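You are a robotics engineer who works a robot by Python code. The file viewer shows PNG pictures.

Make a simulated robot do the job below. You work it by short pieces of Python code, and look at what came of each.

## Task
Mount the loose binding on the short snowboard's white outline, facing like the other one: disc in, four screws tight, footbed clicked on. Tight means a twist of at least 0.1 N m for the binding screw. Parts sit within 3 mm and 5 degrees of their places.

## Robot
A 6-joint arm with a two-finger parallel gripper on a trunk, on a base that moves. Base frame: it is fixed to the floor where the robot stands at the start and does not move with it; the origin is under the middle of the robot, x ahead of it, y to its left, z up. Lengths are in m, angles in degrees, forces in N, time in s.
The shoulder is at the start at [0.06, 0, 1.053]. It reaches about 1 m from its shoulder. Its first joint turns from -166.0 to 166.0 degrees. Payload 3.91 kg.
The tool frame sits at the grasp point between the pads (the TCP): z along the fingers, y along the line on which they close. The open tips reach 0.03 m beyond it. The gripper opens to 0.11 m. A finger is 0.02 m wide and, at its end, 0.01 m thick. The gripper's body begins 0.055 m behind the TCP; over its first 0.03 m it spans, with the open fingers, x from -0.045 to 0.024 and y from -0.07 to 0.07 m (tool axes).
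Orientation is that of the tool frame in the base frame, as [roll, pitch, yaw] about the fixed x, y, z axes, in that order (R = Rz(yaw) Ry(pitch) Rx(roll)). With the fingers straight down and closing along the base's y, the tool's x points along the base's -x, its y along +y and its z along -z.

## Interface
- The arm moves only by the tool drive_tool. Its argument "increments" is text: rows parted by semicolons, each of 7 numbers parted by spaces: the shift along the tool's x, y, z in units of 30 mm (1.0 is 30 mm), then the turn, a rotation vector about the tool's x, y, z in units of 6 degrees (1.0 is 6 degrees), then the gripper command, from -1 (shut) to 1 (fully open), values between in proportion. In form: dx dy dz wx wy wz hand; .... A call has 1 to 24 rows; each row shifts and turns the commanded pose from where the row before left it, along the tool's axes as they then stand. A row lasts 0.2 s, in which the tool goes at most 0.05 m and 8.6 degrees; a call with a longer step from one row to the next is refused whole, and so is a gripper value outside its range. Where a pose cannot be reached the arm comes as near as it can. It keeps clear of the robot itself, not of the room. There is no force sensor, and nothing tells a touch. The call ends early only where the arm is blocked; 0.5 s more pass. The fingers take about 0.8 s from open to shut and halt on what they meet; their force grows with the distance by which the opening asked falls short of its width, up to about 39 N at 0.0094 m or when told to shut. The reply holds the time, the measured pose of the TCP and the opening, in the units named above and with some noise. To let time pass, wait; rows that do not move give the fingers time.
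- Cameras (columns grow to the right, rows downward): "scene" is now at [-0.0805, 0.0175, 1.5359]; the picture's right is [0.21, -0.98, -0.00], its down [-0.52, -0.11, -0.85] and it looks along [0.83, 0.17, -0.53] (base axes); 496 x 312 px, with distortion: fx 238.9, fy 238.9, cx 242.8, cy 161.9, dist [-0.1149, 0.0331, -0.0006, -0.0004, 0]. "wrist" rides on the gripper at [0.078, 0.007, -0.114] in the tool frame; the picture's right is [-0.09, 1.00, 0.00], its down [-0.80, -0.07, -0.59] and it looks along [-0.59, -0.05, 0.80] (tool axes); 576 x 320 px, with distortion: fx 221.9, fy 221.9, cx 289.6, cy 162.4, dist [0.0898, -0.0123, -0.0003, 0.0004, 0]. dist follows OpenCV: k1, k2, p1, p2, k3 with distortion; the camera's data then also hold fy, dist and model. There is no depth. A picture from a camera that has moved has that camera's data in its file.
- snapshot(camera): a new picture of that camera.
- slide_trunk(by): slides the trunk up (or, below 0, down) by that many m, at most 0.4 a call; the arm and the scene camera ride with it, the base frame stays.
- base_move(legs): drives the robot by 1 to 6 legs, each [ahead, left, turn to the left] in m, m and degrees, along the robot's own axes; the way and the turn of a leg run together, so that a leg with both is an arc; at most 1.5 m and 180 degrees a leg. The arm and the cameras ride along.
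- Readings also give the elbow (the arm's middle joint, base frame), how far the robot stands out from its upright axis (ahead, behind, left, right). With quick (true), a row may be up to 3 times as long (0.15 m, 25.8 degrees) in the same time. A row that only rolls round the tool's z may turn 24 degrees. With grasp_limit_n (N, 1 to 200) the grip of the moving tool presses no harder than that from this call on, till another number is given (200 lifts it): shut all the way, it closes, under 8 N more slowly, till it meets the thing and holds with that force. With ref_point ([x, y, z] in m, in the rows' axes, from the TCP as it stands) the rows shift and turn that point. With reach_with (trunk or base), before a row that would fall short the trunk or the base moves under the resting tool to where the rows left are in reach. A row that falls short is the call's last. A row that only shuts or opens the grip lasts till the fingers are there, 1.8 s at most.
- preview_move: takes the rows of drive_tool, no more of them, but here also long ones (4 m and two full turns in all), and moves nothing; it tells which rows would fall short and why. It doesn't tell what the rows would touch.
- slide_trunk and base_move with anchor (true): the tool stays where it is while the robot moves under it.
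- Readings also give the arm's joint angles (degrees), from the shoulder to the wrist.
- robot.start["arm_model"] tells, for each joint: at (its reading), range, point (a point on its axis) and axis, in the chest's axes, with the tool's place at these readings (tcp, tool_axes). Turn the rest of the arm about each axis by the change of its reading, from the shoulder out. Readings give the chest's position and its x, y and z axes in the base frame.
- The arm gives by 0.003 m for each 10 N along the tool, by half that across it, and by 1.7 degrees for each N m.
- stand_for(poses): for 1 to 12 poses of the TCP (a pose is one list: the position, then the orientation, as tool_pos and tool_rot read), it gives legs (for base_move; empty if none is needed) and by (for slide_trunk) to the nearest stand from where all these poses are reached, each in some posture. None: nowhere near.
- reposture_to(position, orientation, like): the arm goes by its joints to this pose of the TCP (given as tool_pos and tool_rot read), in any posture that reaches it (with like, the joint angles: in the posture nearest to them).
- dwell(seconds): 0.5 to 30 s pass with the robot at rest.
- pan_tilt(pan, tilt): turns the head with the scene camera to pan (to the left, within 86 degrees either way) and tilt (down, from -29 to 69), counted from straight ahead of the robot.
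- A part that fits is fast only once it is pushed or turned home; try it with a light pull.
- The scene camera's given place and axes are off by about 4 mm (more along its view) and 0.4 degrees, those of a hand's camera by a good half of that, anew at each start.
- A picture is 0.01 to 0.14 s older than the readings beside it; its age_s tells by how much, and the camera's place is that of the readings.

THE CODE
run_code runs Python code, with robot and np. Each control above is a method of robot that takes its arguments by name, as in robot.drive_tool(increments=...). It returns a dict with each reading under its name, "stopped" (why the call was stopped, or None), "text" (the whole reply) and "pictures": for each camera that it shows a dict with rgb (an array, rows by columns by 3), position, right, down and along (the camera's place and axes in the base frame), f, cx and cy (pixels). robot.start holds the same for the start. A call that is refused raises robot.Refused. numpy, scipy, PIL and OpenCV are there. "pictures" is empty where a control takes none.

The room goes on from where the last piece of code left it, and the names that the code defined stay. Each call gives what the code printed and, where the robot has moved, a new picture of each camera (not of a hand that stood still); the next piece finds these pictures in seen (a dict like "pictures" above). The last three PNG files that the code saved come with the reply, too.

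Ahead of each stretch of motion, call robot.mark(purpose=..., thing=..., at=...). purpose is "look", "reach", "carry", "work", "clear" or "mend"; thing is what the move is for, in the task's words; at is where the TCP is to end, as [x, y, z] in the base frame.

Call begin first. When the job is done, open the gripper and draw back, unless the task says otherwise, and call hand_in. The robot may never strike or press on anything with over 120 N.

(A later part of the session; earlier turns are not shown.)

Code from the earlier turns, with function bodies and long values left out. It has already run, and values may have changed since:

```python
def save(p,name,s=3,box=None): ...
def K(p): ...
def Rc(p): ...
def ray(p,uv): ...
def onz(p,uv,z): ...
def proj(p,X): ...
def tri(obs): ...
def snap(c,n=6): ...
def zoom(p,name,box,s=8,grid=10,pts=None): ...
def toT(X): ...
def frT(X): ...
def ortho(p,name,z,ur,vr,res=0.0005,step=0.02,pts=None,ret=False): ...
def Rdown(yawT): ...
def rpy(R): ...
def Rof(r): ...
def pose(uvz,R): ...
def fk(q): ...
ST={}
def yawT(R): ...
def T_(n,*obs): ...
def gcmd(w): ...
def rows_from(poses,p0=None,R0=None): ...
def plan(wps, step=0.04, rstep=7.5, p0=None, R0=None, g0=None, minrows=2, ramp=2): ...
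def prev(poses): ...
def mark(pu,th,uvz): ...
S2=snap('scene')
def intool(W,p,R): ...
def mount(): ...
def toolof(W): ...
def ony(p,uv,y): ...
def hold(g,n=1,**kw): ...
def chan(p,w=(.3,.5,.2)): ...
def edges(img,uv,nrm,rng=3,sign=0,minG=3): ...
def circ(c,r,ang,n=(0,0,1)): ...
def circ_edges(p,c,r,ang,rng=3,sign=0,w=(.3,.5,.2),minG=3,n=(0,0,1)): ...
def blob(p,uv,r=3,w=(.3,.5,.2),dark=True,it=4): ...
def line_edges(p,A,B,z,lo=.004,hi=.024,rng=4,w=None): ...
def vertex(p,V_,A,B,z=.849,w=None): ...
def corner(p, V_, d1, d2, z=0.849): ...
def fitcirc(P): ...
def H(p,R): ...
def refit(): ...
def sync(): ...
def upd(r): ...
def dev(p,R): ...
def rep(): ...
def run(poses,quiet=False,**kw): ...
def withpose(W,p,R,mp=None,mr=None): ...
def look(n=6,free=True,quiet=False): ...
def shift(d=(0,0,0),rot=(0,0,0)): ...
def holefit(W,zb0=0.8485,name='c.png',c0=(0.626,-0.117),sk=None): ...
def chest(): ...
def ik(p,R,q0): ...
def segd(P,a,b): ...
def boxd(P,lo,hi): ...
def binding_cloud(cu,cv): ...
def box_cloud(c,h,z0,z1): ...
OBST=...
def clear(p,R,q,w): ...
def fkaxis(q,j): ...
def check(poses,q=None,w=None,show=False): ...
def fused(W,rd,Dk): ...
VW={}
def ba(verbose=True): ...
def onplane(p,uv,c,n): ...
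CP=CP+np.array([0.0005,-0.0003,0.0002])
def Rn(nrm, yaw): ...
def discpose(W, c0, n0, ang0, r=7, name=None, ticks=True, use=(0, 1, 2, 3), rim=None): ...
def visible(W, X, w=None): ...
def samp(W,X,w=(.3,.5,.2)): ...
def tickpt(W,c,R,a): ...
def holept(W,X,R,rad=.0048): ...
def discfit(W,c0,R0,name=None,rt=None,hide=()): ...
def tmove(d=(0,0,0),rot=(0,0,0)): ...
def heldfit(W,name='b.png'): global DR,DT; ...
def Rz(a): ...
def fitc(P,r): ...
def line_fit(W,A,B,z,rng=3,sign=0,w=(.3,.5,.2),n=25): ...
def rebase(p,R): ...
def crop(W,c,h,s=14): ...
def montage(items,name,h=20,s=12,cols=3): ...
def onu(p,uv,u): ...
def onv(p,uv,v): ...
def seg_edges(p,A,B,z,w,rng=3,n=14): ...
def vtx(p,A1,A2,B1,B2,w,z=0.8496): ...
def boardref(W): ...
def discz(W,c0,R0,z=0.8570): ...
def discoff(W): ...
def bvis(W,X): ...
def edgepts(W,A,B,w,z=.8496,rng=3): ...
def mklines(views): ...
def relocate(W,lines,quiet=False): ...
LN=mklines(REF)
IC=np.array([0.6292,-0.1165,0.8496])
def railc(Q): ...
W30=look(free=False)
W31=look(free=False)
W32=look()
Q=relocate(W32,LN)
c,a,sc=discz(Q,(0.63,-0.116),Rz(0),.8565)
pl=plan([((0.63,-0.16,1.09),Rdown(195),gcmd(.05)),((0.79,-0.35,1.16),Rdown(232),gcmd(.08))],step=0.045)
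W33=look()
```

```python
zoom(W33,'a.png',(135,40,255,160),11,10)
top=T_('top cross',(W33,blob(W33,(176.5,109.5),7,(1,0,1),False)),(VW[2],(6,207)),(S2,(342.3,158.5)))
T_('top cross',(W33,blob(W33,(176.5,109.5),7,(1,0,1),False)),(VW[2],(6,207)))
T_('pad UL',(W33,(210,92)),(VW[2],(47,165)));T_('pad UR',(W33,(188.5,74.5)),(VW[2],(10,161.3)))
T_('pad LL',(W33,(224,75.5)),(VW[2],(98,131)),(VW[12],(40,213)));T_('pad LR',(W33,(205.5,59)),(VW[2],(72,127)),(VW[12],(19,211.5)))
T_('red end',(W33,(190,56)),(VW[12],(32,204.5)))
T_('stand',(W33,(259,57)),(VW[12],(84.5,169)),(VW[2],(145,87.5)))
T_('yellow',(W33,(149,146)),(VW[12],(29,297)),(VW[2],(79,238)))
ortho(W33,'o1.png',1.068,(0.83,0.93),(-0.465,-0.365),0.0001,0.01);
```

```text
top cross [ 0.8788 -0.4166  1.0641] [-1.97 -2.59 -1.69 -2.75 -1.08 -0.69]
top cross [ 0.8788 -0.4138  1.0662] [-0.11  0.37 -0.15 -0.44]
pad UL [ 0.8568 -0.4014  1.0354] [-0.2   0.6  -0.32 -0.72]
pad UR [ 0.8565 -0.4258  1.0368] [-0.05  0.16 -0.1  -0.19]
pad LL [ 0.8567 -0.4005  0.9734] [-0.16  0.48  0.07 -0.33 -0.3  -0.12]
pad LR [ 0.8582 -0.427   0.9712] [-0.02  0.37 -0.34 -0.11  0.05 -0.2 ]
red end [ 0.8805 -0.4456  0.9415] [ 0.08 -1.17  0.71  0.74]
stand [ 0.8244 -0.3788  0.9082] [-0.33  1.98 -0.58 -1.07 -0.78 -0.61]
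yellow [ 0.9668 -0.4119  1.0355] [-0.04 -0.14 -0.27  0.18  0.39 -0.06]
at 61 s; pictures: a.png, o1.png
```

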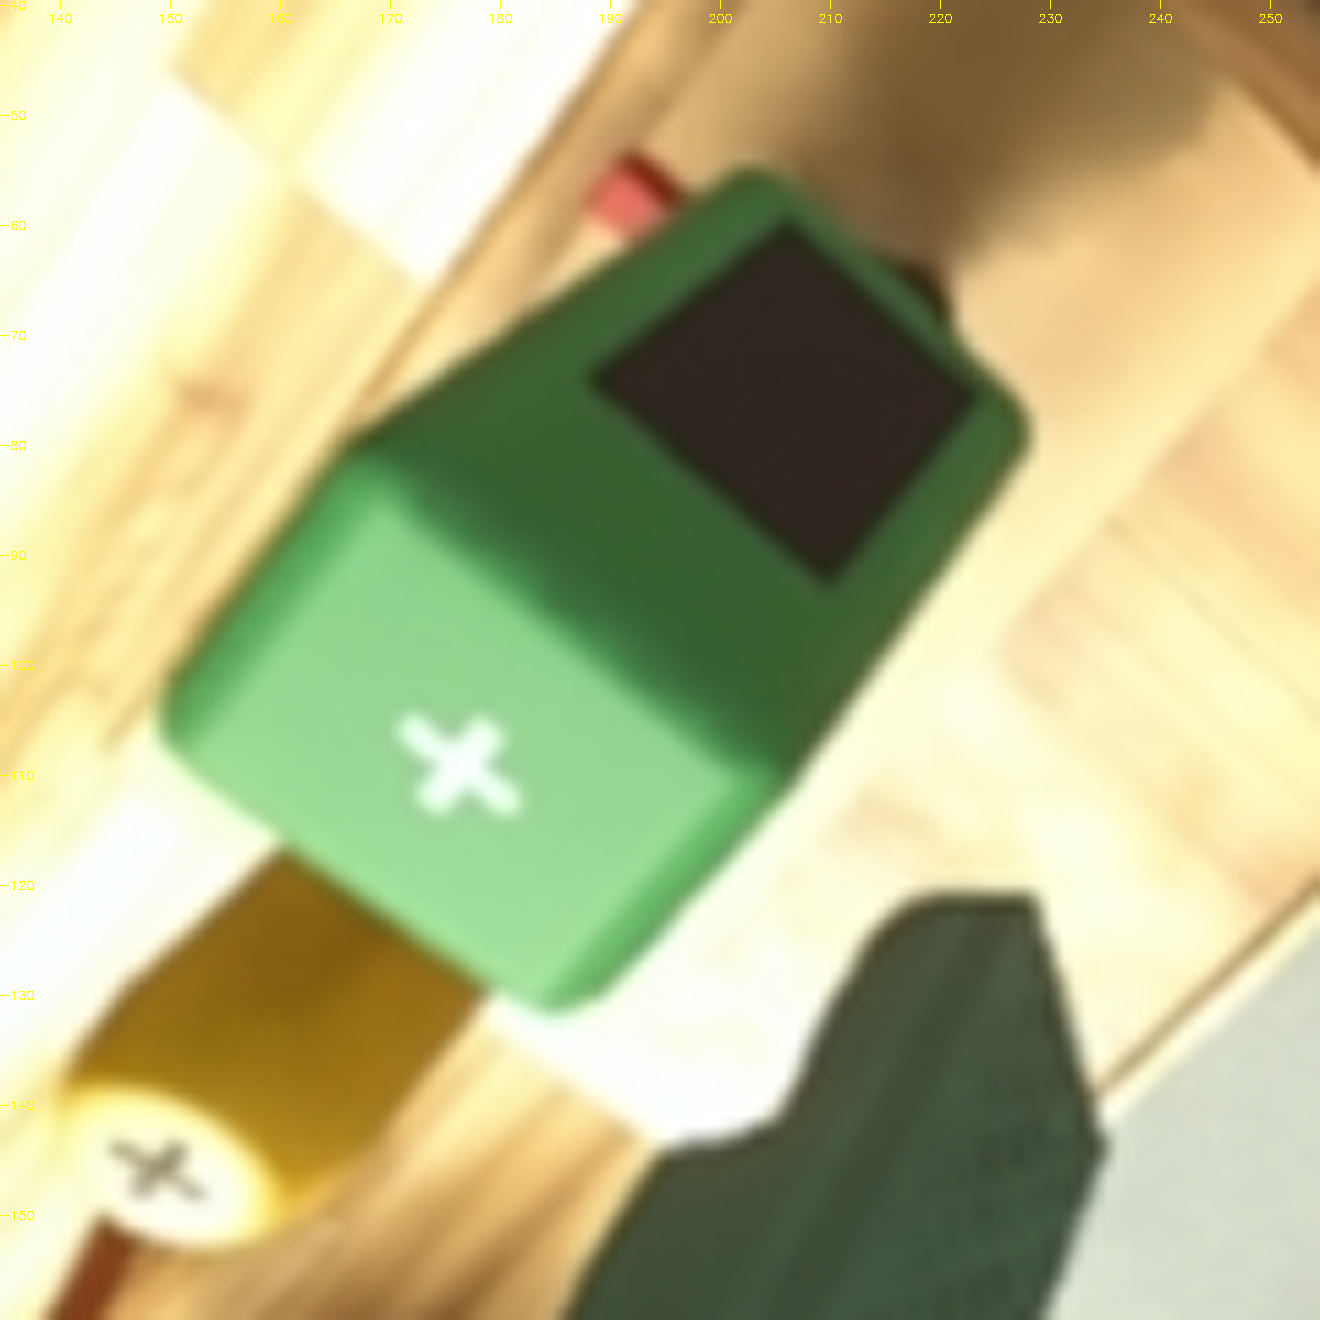

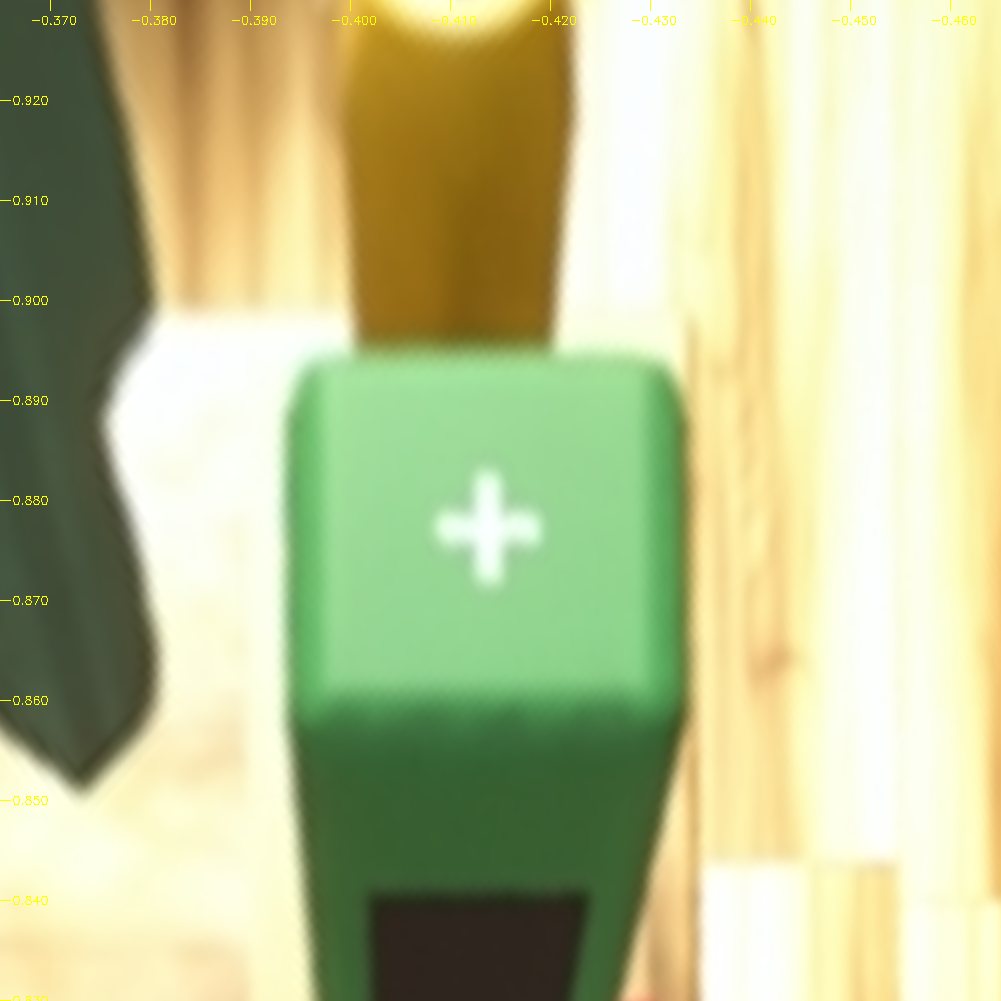

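```python
pl=plan([((0.85,-0.395,1.15),Rdown(150),gcmd(.07)),((0.8788,-0.4138,1.112),Rdown(90),gcmd(.066))],step=0.045,rstep=8.4)
check(pl);print(len(pl));r=run(pl)
W34=look();save(W34,'a.png',3);zoom(W34,'b.png',(225,20,355,195),8,10)
```

```text
clearance {'bind': ('fing', 0.182, 0), 'other': ('fore', 0.521, 17), 'green': ('fing', 0.015, 17), 'yellow': ('fing', 0.055, 17)} end q [10.3 62.8  0.  25.6  0.  91.5 67.9]
18
t 64.7 cmd [ 0.8788 -0.4138  1.112 ] yaw 90.0 read-cmd [-0.9 -0.9  0.5] [0.2 0.1 0. ] open 0.0673 q [10.4, 62.6, 0.0, 26.0, 0.2, 91.4, 67.8] stopped None
  cam-cmd [-1.6 -1.4 -1.2] [0.12 0.07 0.1 ] fused [ 0.878  -0.4146  1.1118]
at 65 s; pictures: scene, wrist, a.png, b.png
```

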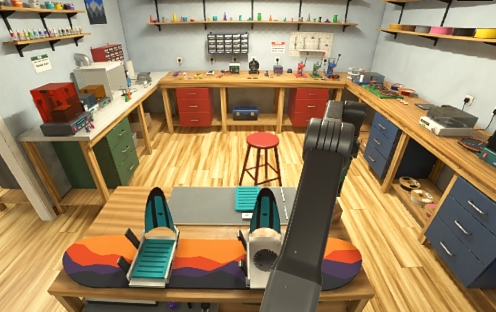

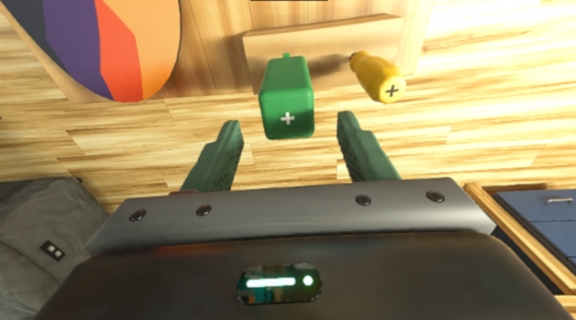

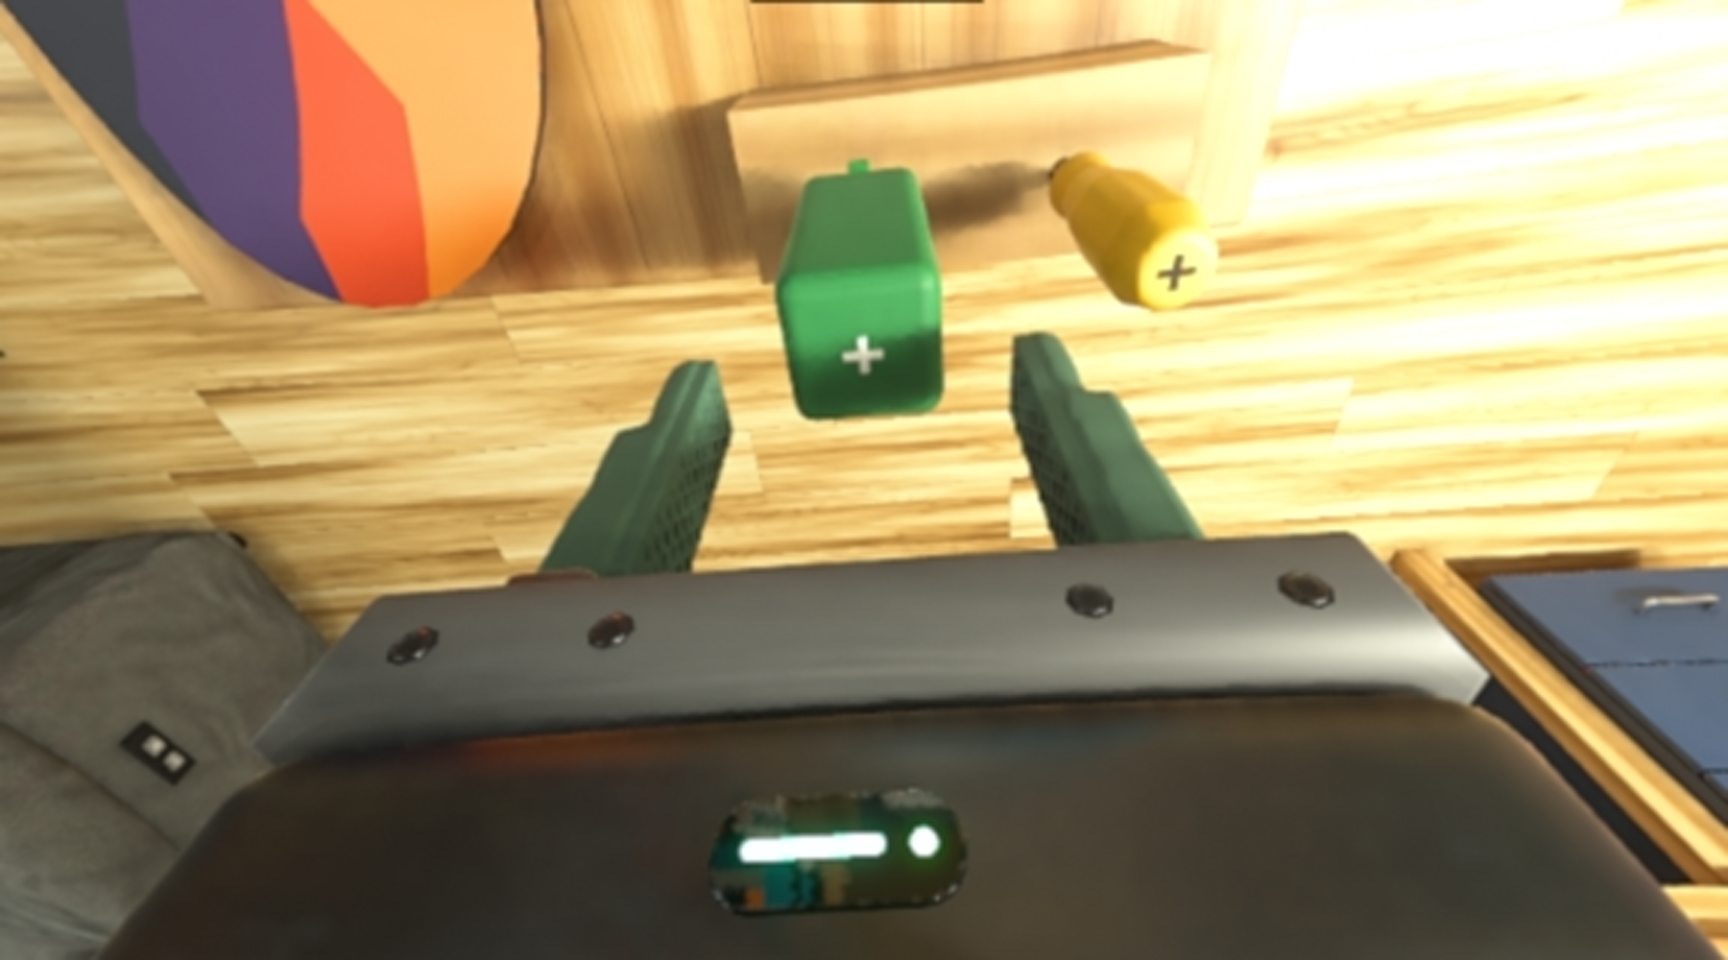

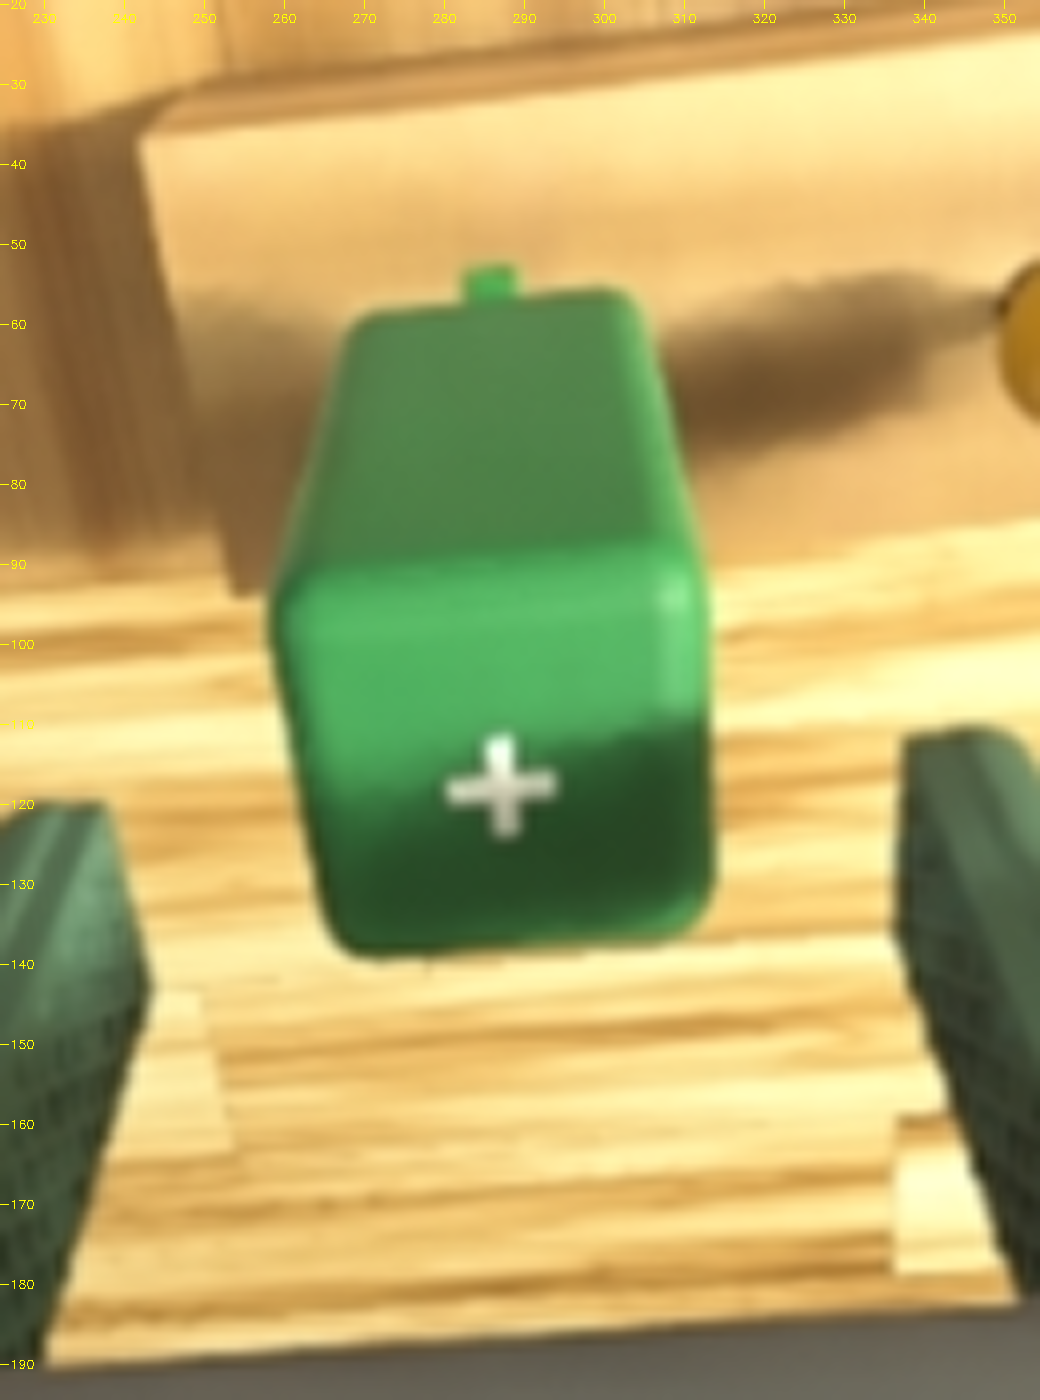

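```python
top=T_('top',(W34,(287.2,117.8)),(W33,blob(W33,(176.5,109.5),7,(1,0,1),False)),(VW[2],(6,207)))
T_('top',(W34,(287.2,117.8)),(W33,blob(W33,(176.5,109.5),7,(1,0,1),False)))
T_('yellow',(W34,(392,90.5)),(W33,(149,146)),(VW[2],(79,238)))
T_('stand',(W34,(242,37)),(VW[12],(84.5,169)),(VW[2],(145,87.5)),(W33,(259,57)))
T_('stand2',(W34,(253.7,94)),(VW[12],(32,165.3)),(VW[2],(81,77)))
print('pin end',toT(onz(W34,(285.5,52.7),0.938)),'body low edge',toT(onz(W34,[(271,58.5),(301,55.5)],0.961)))
print(toT(onz(W34,[(242,37),(253.7,94),(402,17.5)],0.910)))
print('hole',toT(onz(VW[2],(124,122.5),.910)),toT(onz(VW[12],(72.5,193),.910)))
```

```text
top [ 0.8779 -0.4135  1.0671] [ 0.67 -0.37  0.37  0.3  -1.48 -0.42]
top [ 0.8774 -0.4137  1.0675] [0.12 0.2  0.21 0.02]
yellow [ 0.9659 -0.4117  1.0364] [ 0.36 -0.31  0.13 -0.16 -0.35  0.07]
stand [ 0.8241 -0.3783  0.9087] [ 0.29  0.63 -0.59 -1.   -0.65 -0.68  0.04  2.16]
stand2 [ 0.8255 -0.4464  0.9105] [ 0.21 -0.32 -0.49 -0.02 -0.04 -0.16]
pin end [ 0.8763 -0.3933  0.938 ] body low edge [[ 0.8608 -0.3932  0.961 ]
 [ 0.8934 -0.3931  0.961 ]]
[[ 0.8241 -0.3775  0.91  ]
 [ 0.825  -0.447   0.91  ]
 [ 1.0128 -0.3766  0.91  ]]
hole [ 0.8811 -0.4151  0.91  ] [ 0.8821 -0.4156  0.91  ]
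at 65 s; pictures: none, as the robot has not moved
```

```python
pl=plan([((0.8781,-0.4078,1.07),Rdown(90.2),gcmd(.064)),((0.8781,-0.4078,1.0185),Rdown(90.2),gcmd(.056))],step=0.025)
r=run(pl)
W35=look();S35=snap('scene');save(W35,'a.png',3);zoom(W35,'b.png',(225,40,355,195),8,10)
```

```text
t 66.3 cmd [ 0.8781 -0.4078  1.0185] yaw 90.2 read-cmd [-1.1 -1.6 -1.1] [ 0.1 -0.1 -0.2] open 0.0609 q [9.9, 65.7, 0.0, 35.0, 0.0, 79.2, 68.3] stopped None
  cam-cmd [-0.7 -1.1 -1.4] [-0.1  -0.02 -0.16] fused [ 0.8775 -0.4087  1.0177]
at 66 s; pictures: scene, wrist, a.png, b.png
```

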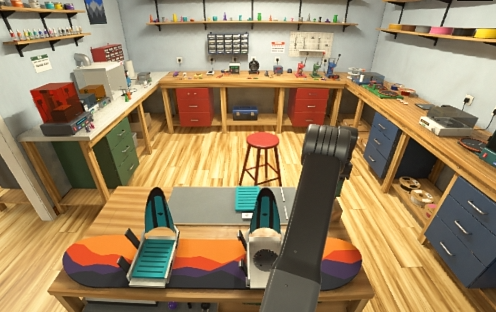

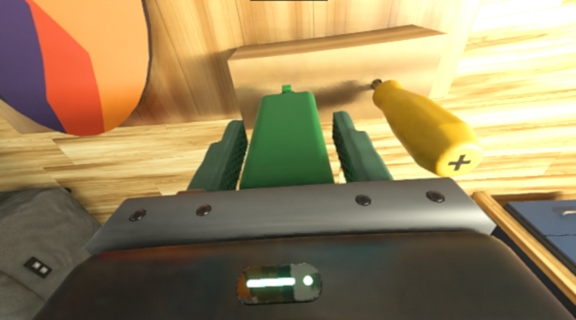

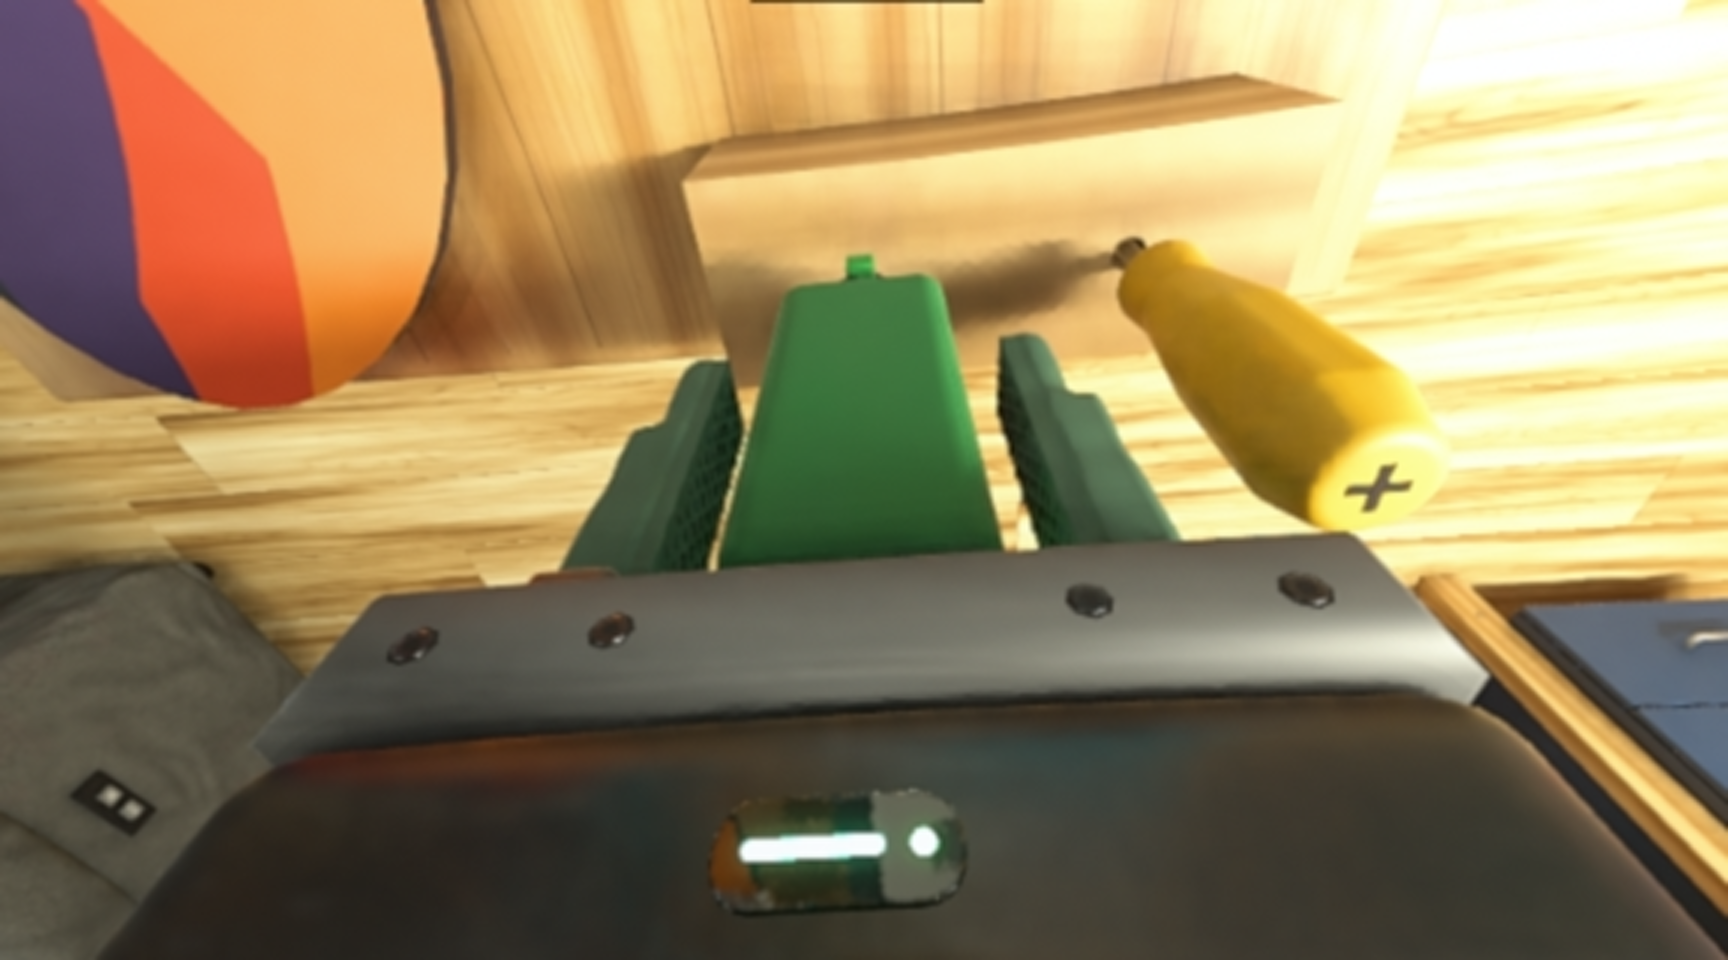

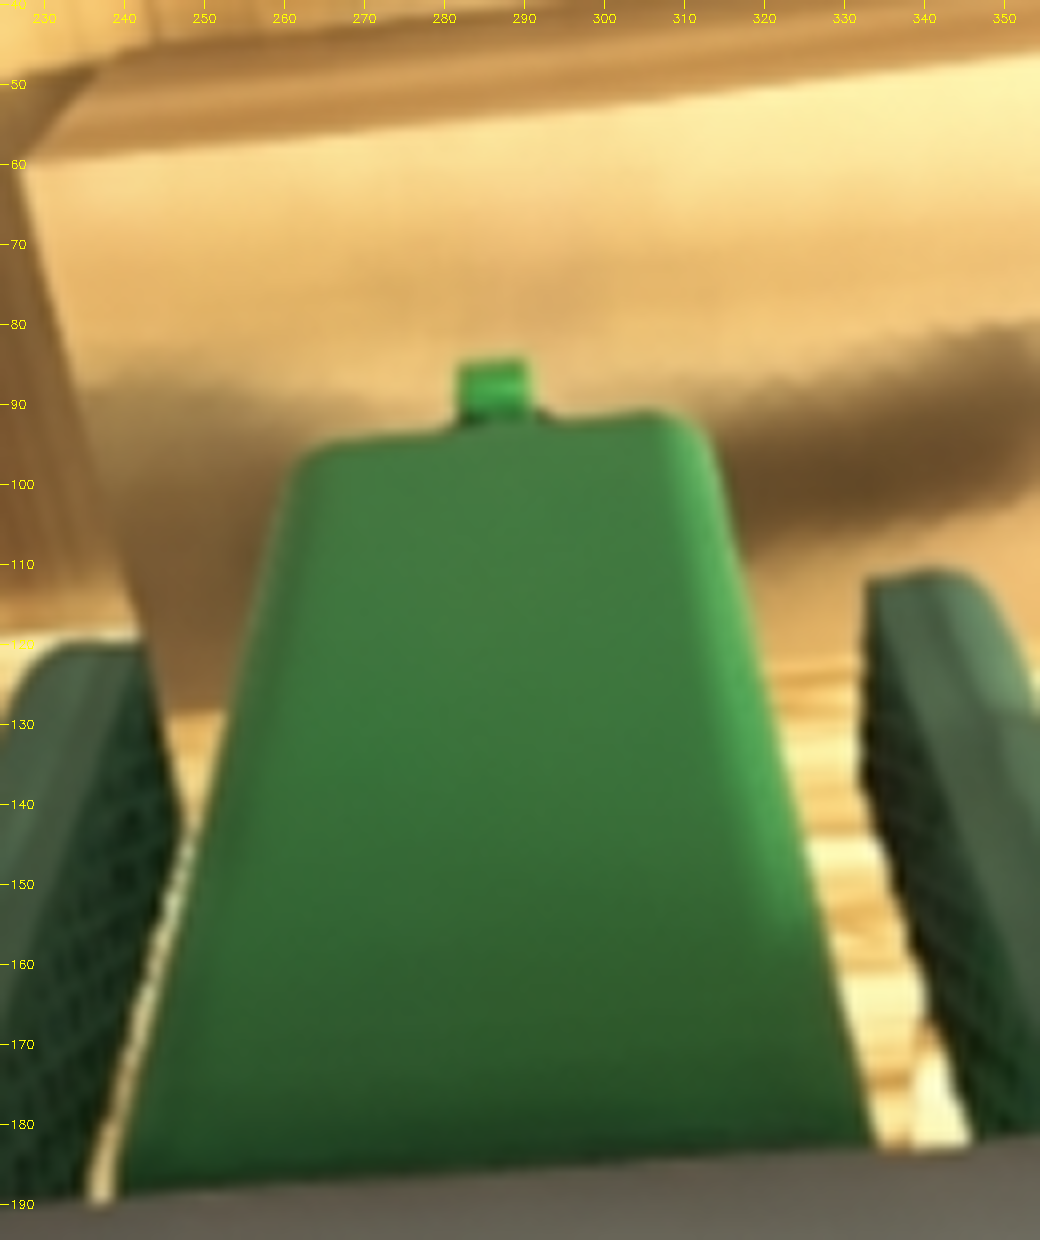

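```python
CT=withpose(W35,np.zeros(3),np.eye(3))
def toolonx(uv,x):
    d=ray(CT,uv);return CP+d*((x-CP[0])/d[:,0])[:,None]
def bodyedges(W):
    img=W['rgb'].astype(float);g=img[...,1]-img[...,0]*1.0;out=[]
    for row in (102,110,160,175):
        e=[]
        for x0,s in ((np.interp(row,[100,189],[260,239]),1),(np.interp(row,[100,183],[314.5,334]),-1)):
            q,_=edges(img[...,0],np.array([[x0,row]]),np.array([[1.,0]]),4,-s,2);e.append(q[0])
        out.append(toolonx(e,0.011))
    return np.array(out)
print(bodyedges(W35))
T_('pin',(W34,(285.5,52.7)),(W35,(286,84.7)));T_('low edge',(W34,(286,57)),(W35,(287,92.6)))
T_('stand',(W34,(242,37)),(W35,(227.3,60)));T_('stand',(W34,(402,17.5)),(W35,(447,33.5)))
print('yellow hole',toT(onz(W35,(376.3,84.3),.91)))
```

```text
[[[ 0.011  -0.0206  0.0548]
  [ 0.011   0.0196  0.0459]]

 [[ 0.011  -0.0205  0.0397]
  [ 0.011   0.0199  0.0315]]

 [[ 0.011  -0.0206 -0.0222]
  [ 0.011   0.0208 -0.0273]]

 [[ 0.011  -0.0206 -0.0341]
  [ 0.011   0.0209 -0.0385]]]
pin [ 0.8769 -0.3921  0.9444] [ 0.33 -0.01 -0.46  0.01]
low edge [ 0.8776 -0.3935  0.959 ] [ 0.43 -0.02 -0.6   0.03]
stand [ 0.8227 -0.3785  0.9022] [ 0.08  0.07 -0.1  -0.08]
stand [ 1.012  -0.3758  0.9125] [ 0.33 -0.6  -0.56  0.8 ]
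yellow hole [ 0.9631 -0.4111  0.91  ]
at 66 s; pictures: none, as the robot has not moved
```

```python
r=run([(ST['p'].copy(),ST['R'].copy(),-1.0)])
W36=look();print(bodyedges(W36).mean(1))
DRV_HOME=(toT(ST['p']).copy(),ST['R'].copy())
mark('carry','power driver',(0.852,-0.151,1.05))
r=run(plan([(*shift((0,0,0.10)),-1)],step=0.018))
W37=look();S37=snap('scene',12);save(W37,'a.png',3);montage([(W36,(286,88)),(W37,(286,84))],'b.png',20,18,2)
```

```text
t 67.3 cmd [ 0.8781 -0.4078  1.0185] yaw 90.2 read-cmd [-0.9 -1.2 -1.1] [-0.   0.1 -0.3] open 0.042 q [9.9, 65.7, 0.0, 34.9, -0.1, 79.3, 68.3] stopped None
  cam-cmd [-1.2 -1.1 -1. ] [-0.04  0.12 -0.21] fused [ 0.8774 -0.4085  1.0178]
[[ 0.011  -0.0003  0.0503]
 [ 0.011  -0.0002  0.0356]
 [ 0.011   0.0012 -0.0249]
 [ 0.011   0.0013 -0.0364]]
t 69.1 cmd [ 0.8781 -0.4078  1.1185] yaw 90.2 read-cmd [-0.1 -1.5 -1.5] [ 0.1  0.1 -0.3] open 0.042 q [9.9, 61.7, 0.0, 26.7, 0.0, 91.5, 68.3] stopped None
  cam-cmd [-0.1 -1.  -0.5] [ 0.1   0.16 -0.09] fused [ 0.878  -0.4087  1.1178]
at 69 s; pictures: scene, wrist, a.png, b.png
```

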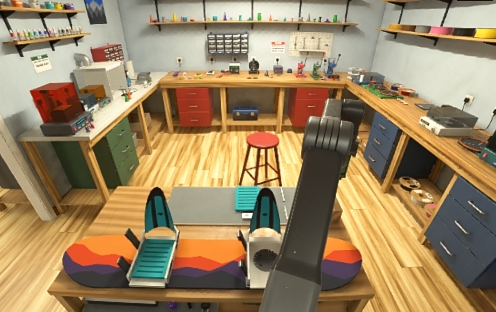

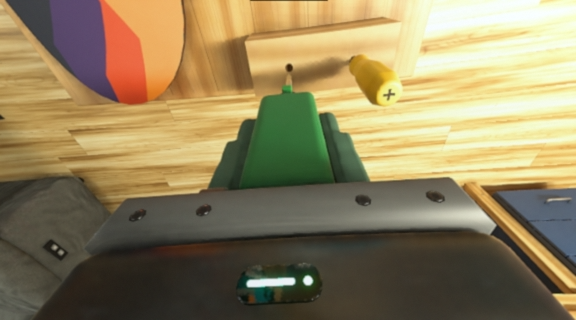

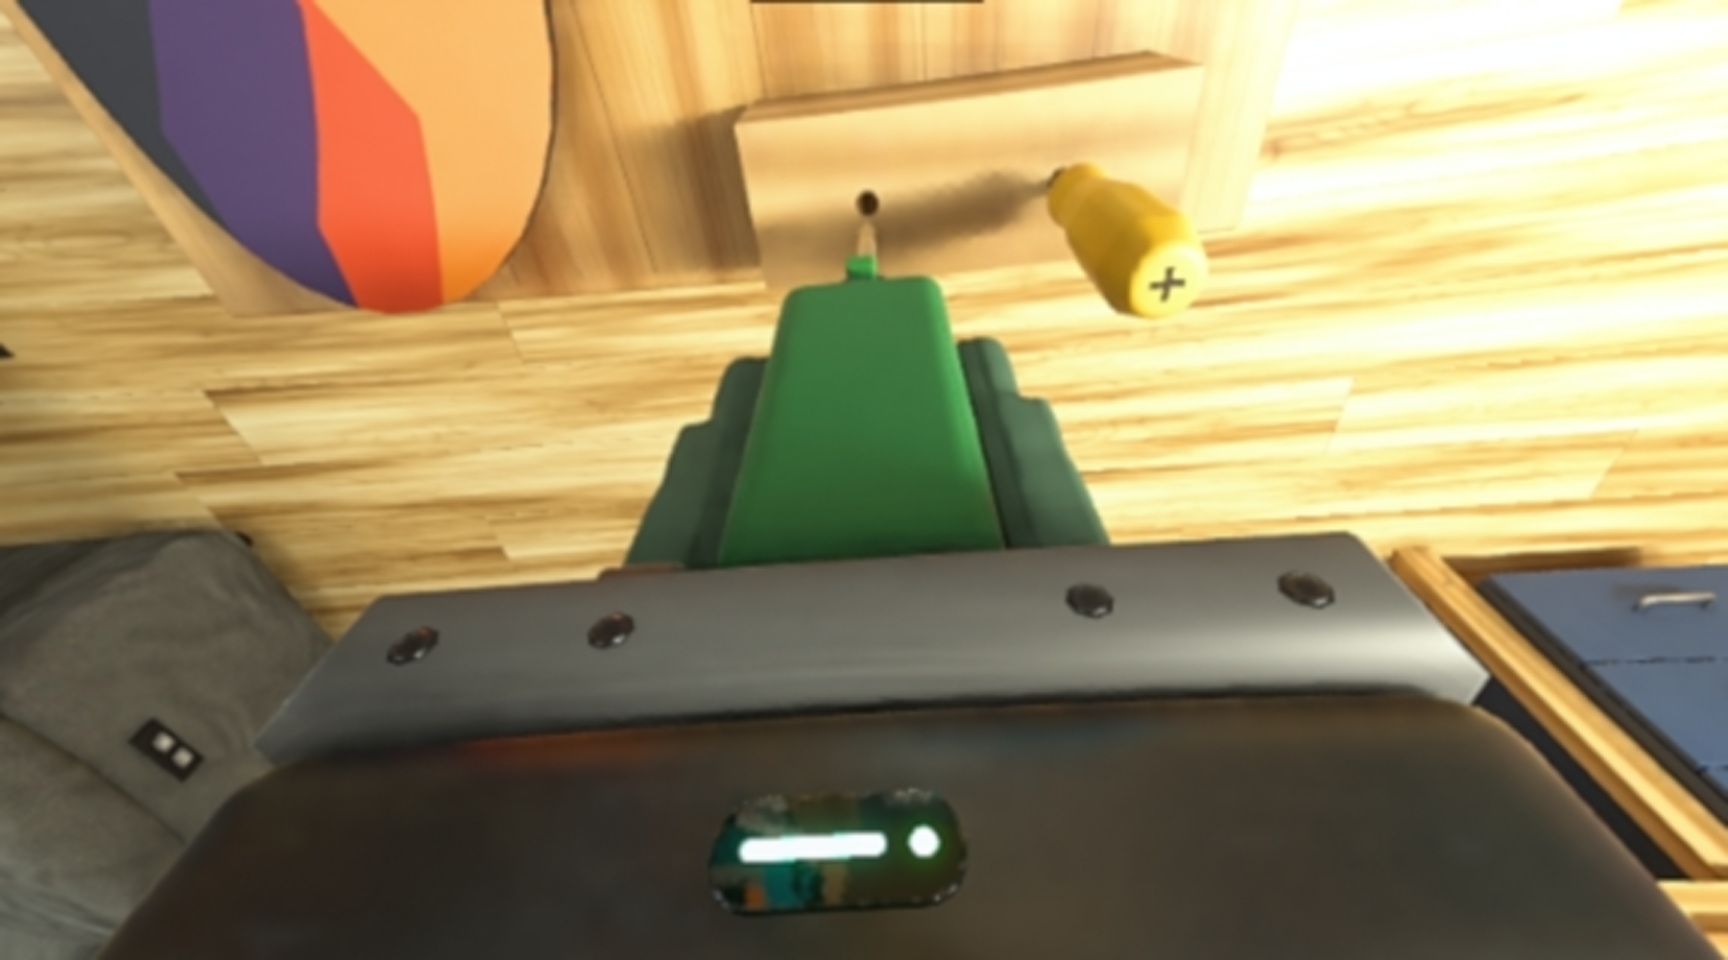

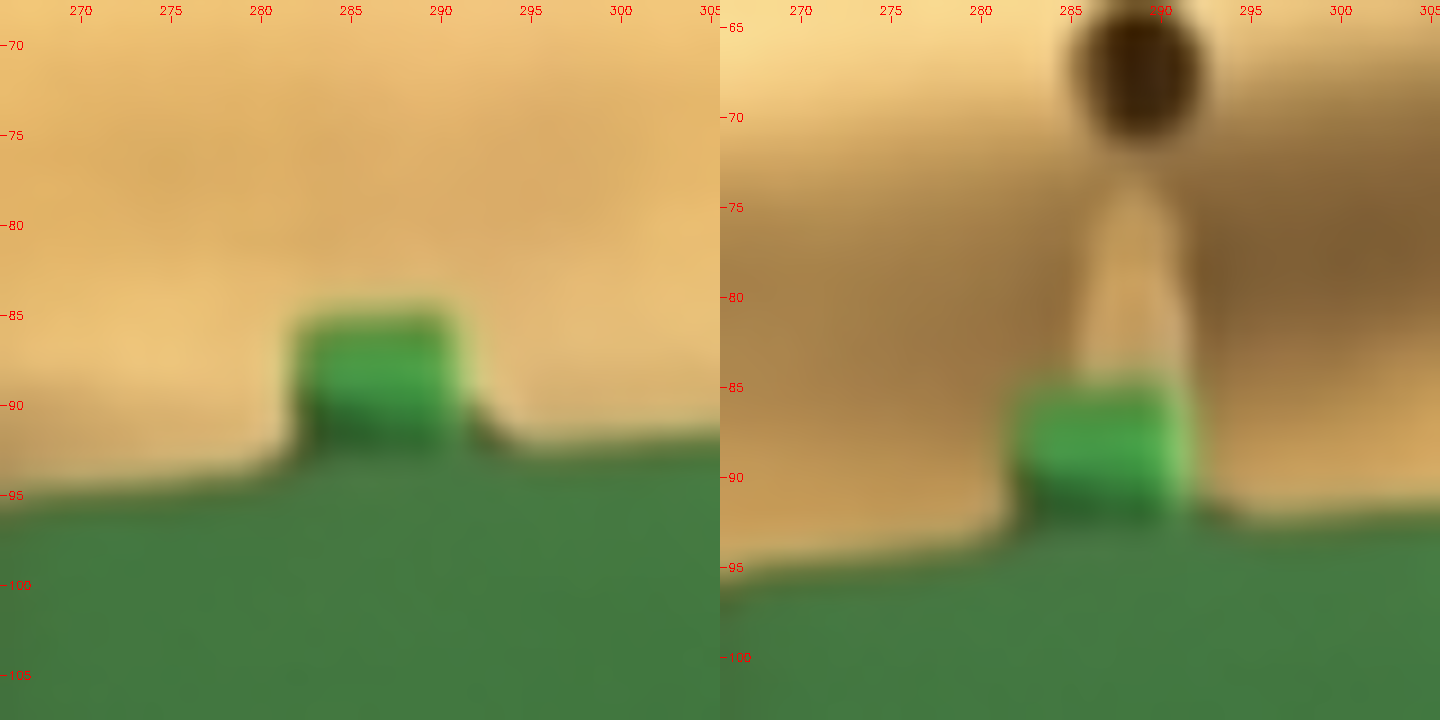

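```python
hq=blob(W37,(288.7,67.3),5);HOLE=toT(onz(W37,hq,0.91));print('hole',hq,HOLE,'in tool',W37['tR'].T@(frT(HOLE)-W37['tp']), 'in tool at grasp',W36['tR'].T@(frT(HOLE)-W36['tp']))
for x in (-0.003,-0.005,-0.007): print(x,toolonx([(288.4,73.3),(288.4,85)],x))
print(toT(onz(W37,[(244.7,41.3),(256,97.5),(401,21.3)],0.91)))
zoom(S37,'a.png',(300,130,375,230),12,10,proj(S37,frT([(0.877,-0.413,z) for z in (0.91,.93,.95,.97)])))
```

```text
hole [289.0039  67.5598] [ 0.8781 -0.412   0.91  ] in tool [-0.0036  0.0005  0.2078] in tool at grasp [-0.0034  0.0009  0.1078]
-0.003 [[-0.003  -0.0002  0.1787]
 [-0.003  -0.0002  0.134 ]]
-0.005 [[-0.005  -0.0004  0.1861]
 [-0.005  -0.0003  0.1403]]
-0.007 [[-0.007  -0.0006  0.1936]
 [-0.007  -0.0005  0.1466]]
[[ 0.8251 -0.3772  0.91  ]
 [ 0.8261 -0.4486  0.91  ]
 [ 1.0148 -0.3751  0.91  ]]
at 69 s; pictures: a.png
```

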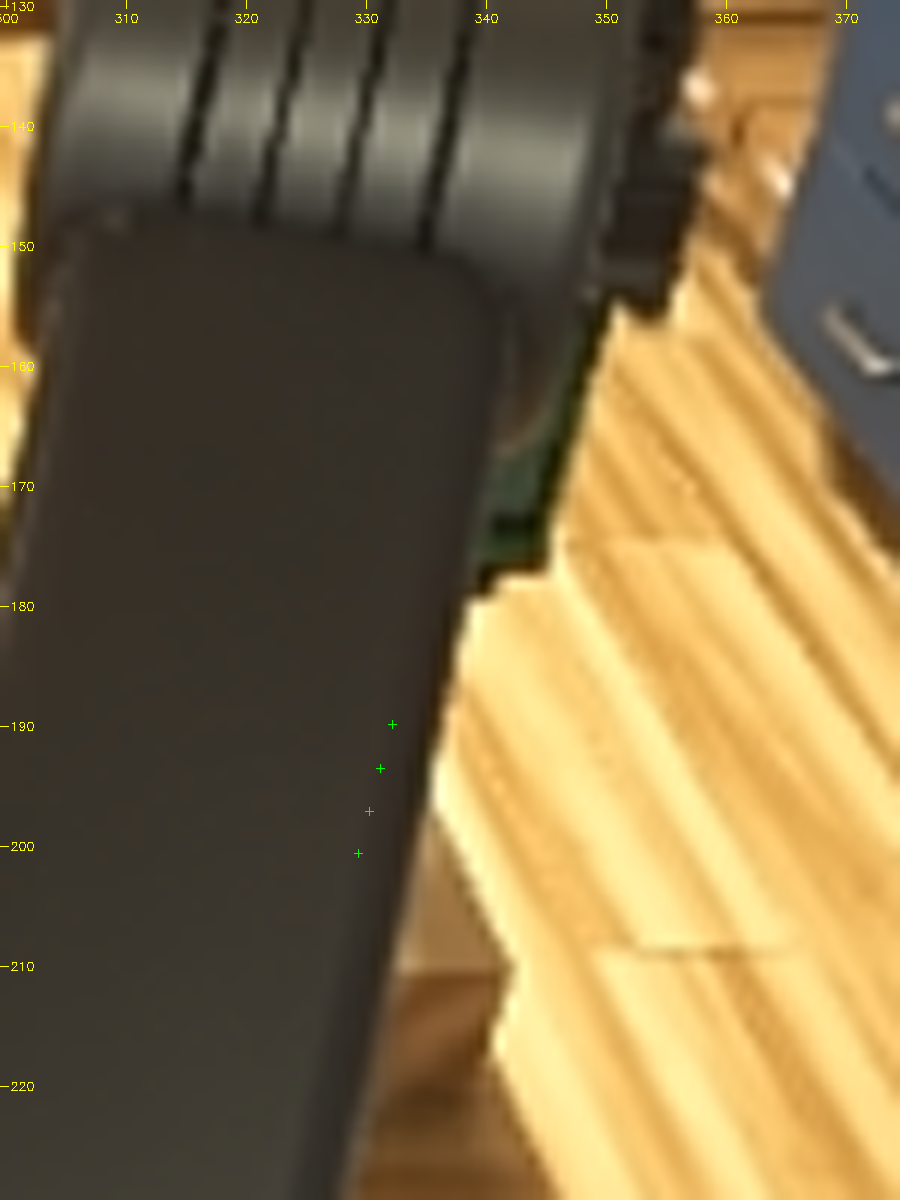

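```python
TIP=np.array([-0.0032,-0.0002,0.175])
_clear=clear
def clear(p,R,q,w):
    out=_clear(p,R,q,w if not ST.get('drv') else .042)
    if ST.get('drv'):
        for k,Cl in OBST.items():
            if k=='green': out[k]=('-',9);continue
            Pt=(frT(Cl)-p)@R
            d=min(boxd(Pt,(-.026,-.021,-.05),(.017,.021,.06)).min(),boxd(Pt,(-.038,-.015,.06),(.017,.015,.095)).min(),segd(Pt,np.array([-.003,0,.09]),np.array([-.003,0,.185])).min()-.006)
            if d<out[k][1]: out[k]=('drv',round(d,3))
    return out
ST['drv']=True
def tcp_for(tip,R): return np.array(tip)-toT(R@TIP)
R90=Rdown(90)
SCR=[np.array([0.852,v,0.866]) for v in (-0.1557,-0.1195,-0.0834,-0.0472)]
mark('reach','binding screw',tcp_for(SCR[0],R90))
pl=plan([(tcp_for((0.858,-0.22,0.94),R90),R90,-1),(tcp_for((0.852,-0.1557,0.908),R90),R90,-1)],step=0.04)
check(pl);r=run(pl)
W38=look(12);save(W38,'a.png',3);zoom(W38,'b.png',(255,0,325,100),13,5)
```

```text
clearance {'bind': ('fing', 0.031, 7), 'other': ('cam', 0.331, 7), 'green': ('-', 9.0, 0), 'yellow': ('drv', 0.064, 0)} end q [-11.5  48.2   0.   58.8  -0.   73.   89.7]
t 71.8 cmd [ 0.8522 -0.1525  1.083 ] yaw 90.0 read-cmd [ 0.4 -0.1  0.2] [ 0.   0.1 -0.1] open 0.042 q [-11.2, 48.2, 0.0, 58.6, 0.0, 73.2, 89.4] stopped None
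  cam-cmd [ 0.8 -0.5 -0.2] [-0.    0.09  0.13] fused [ 0.8526 -0.1527  1.083 ]
at 72 s; pictures: scene, wrist, a.png, b.png
```

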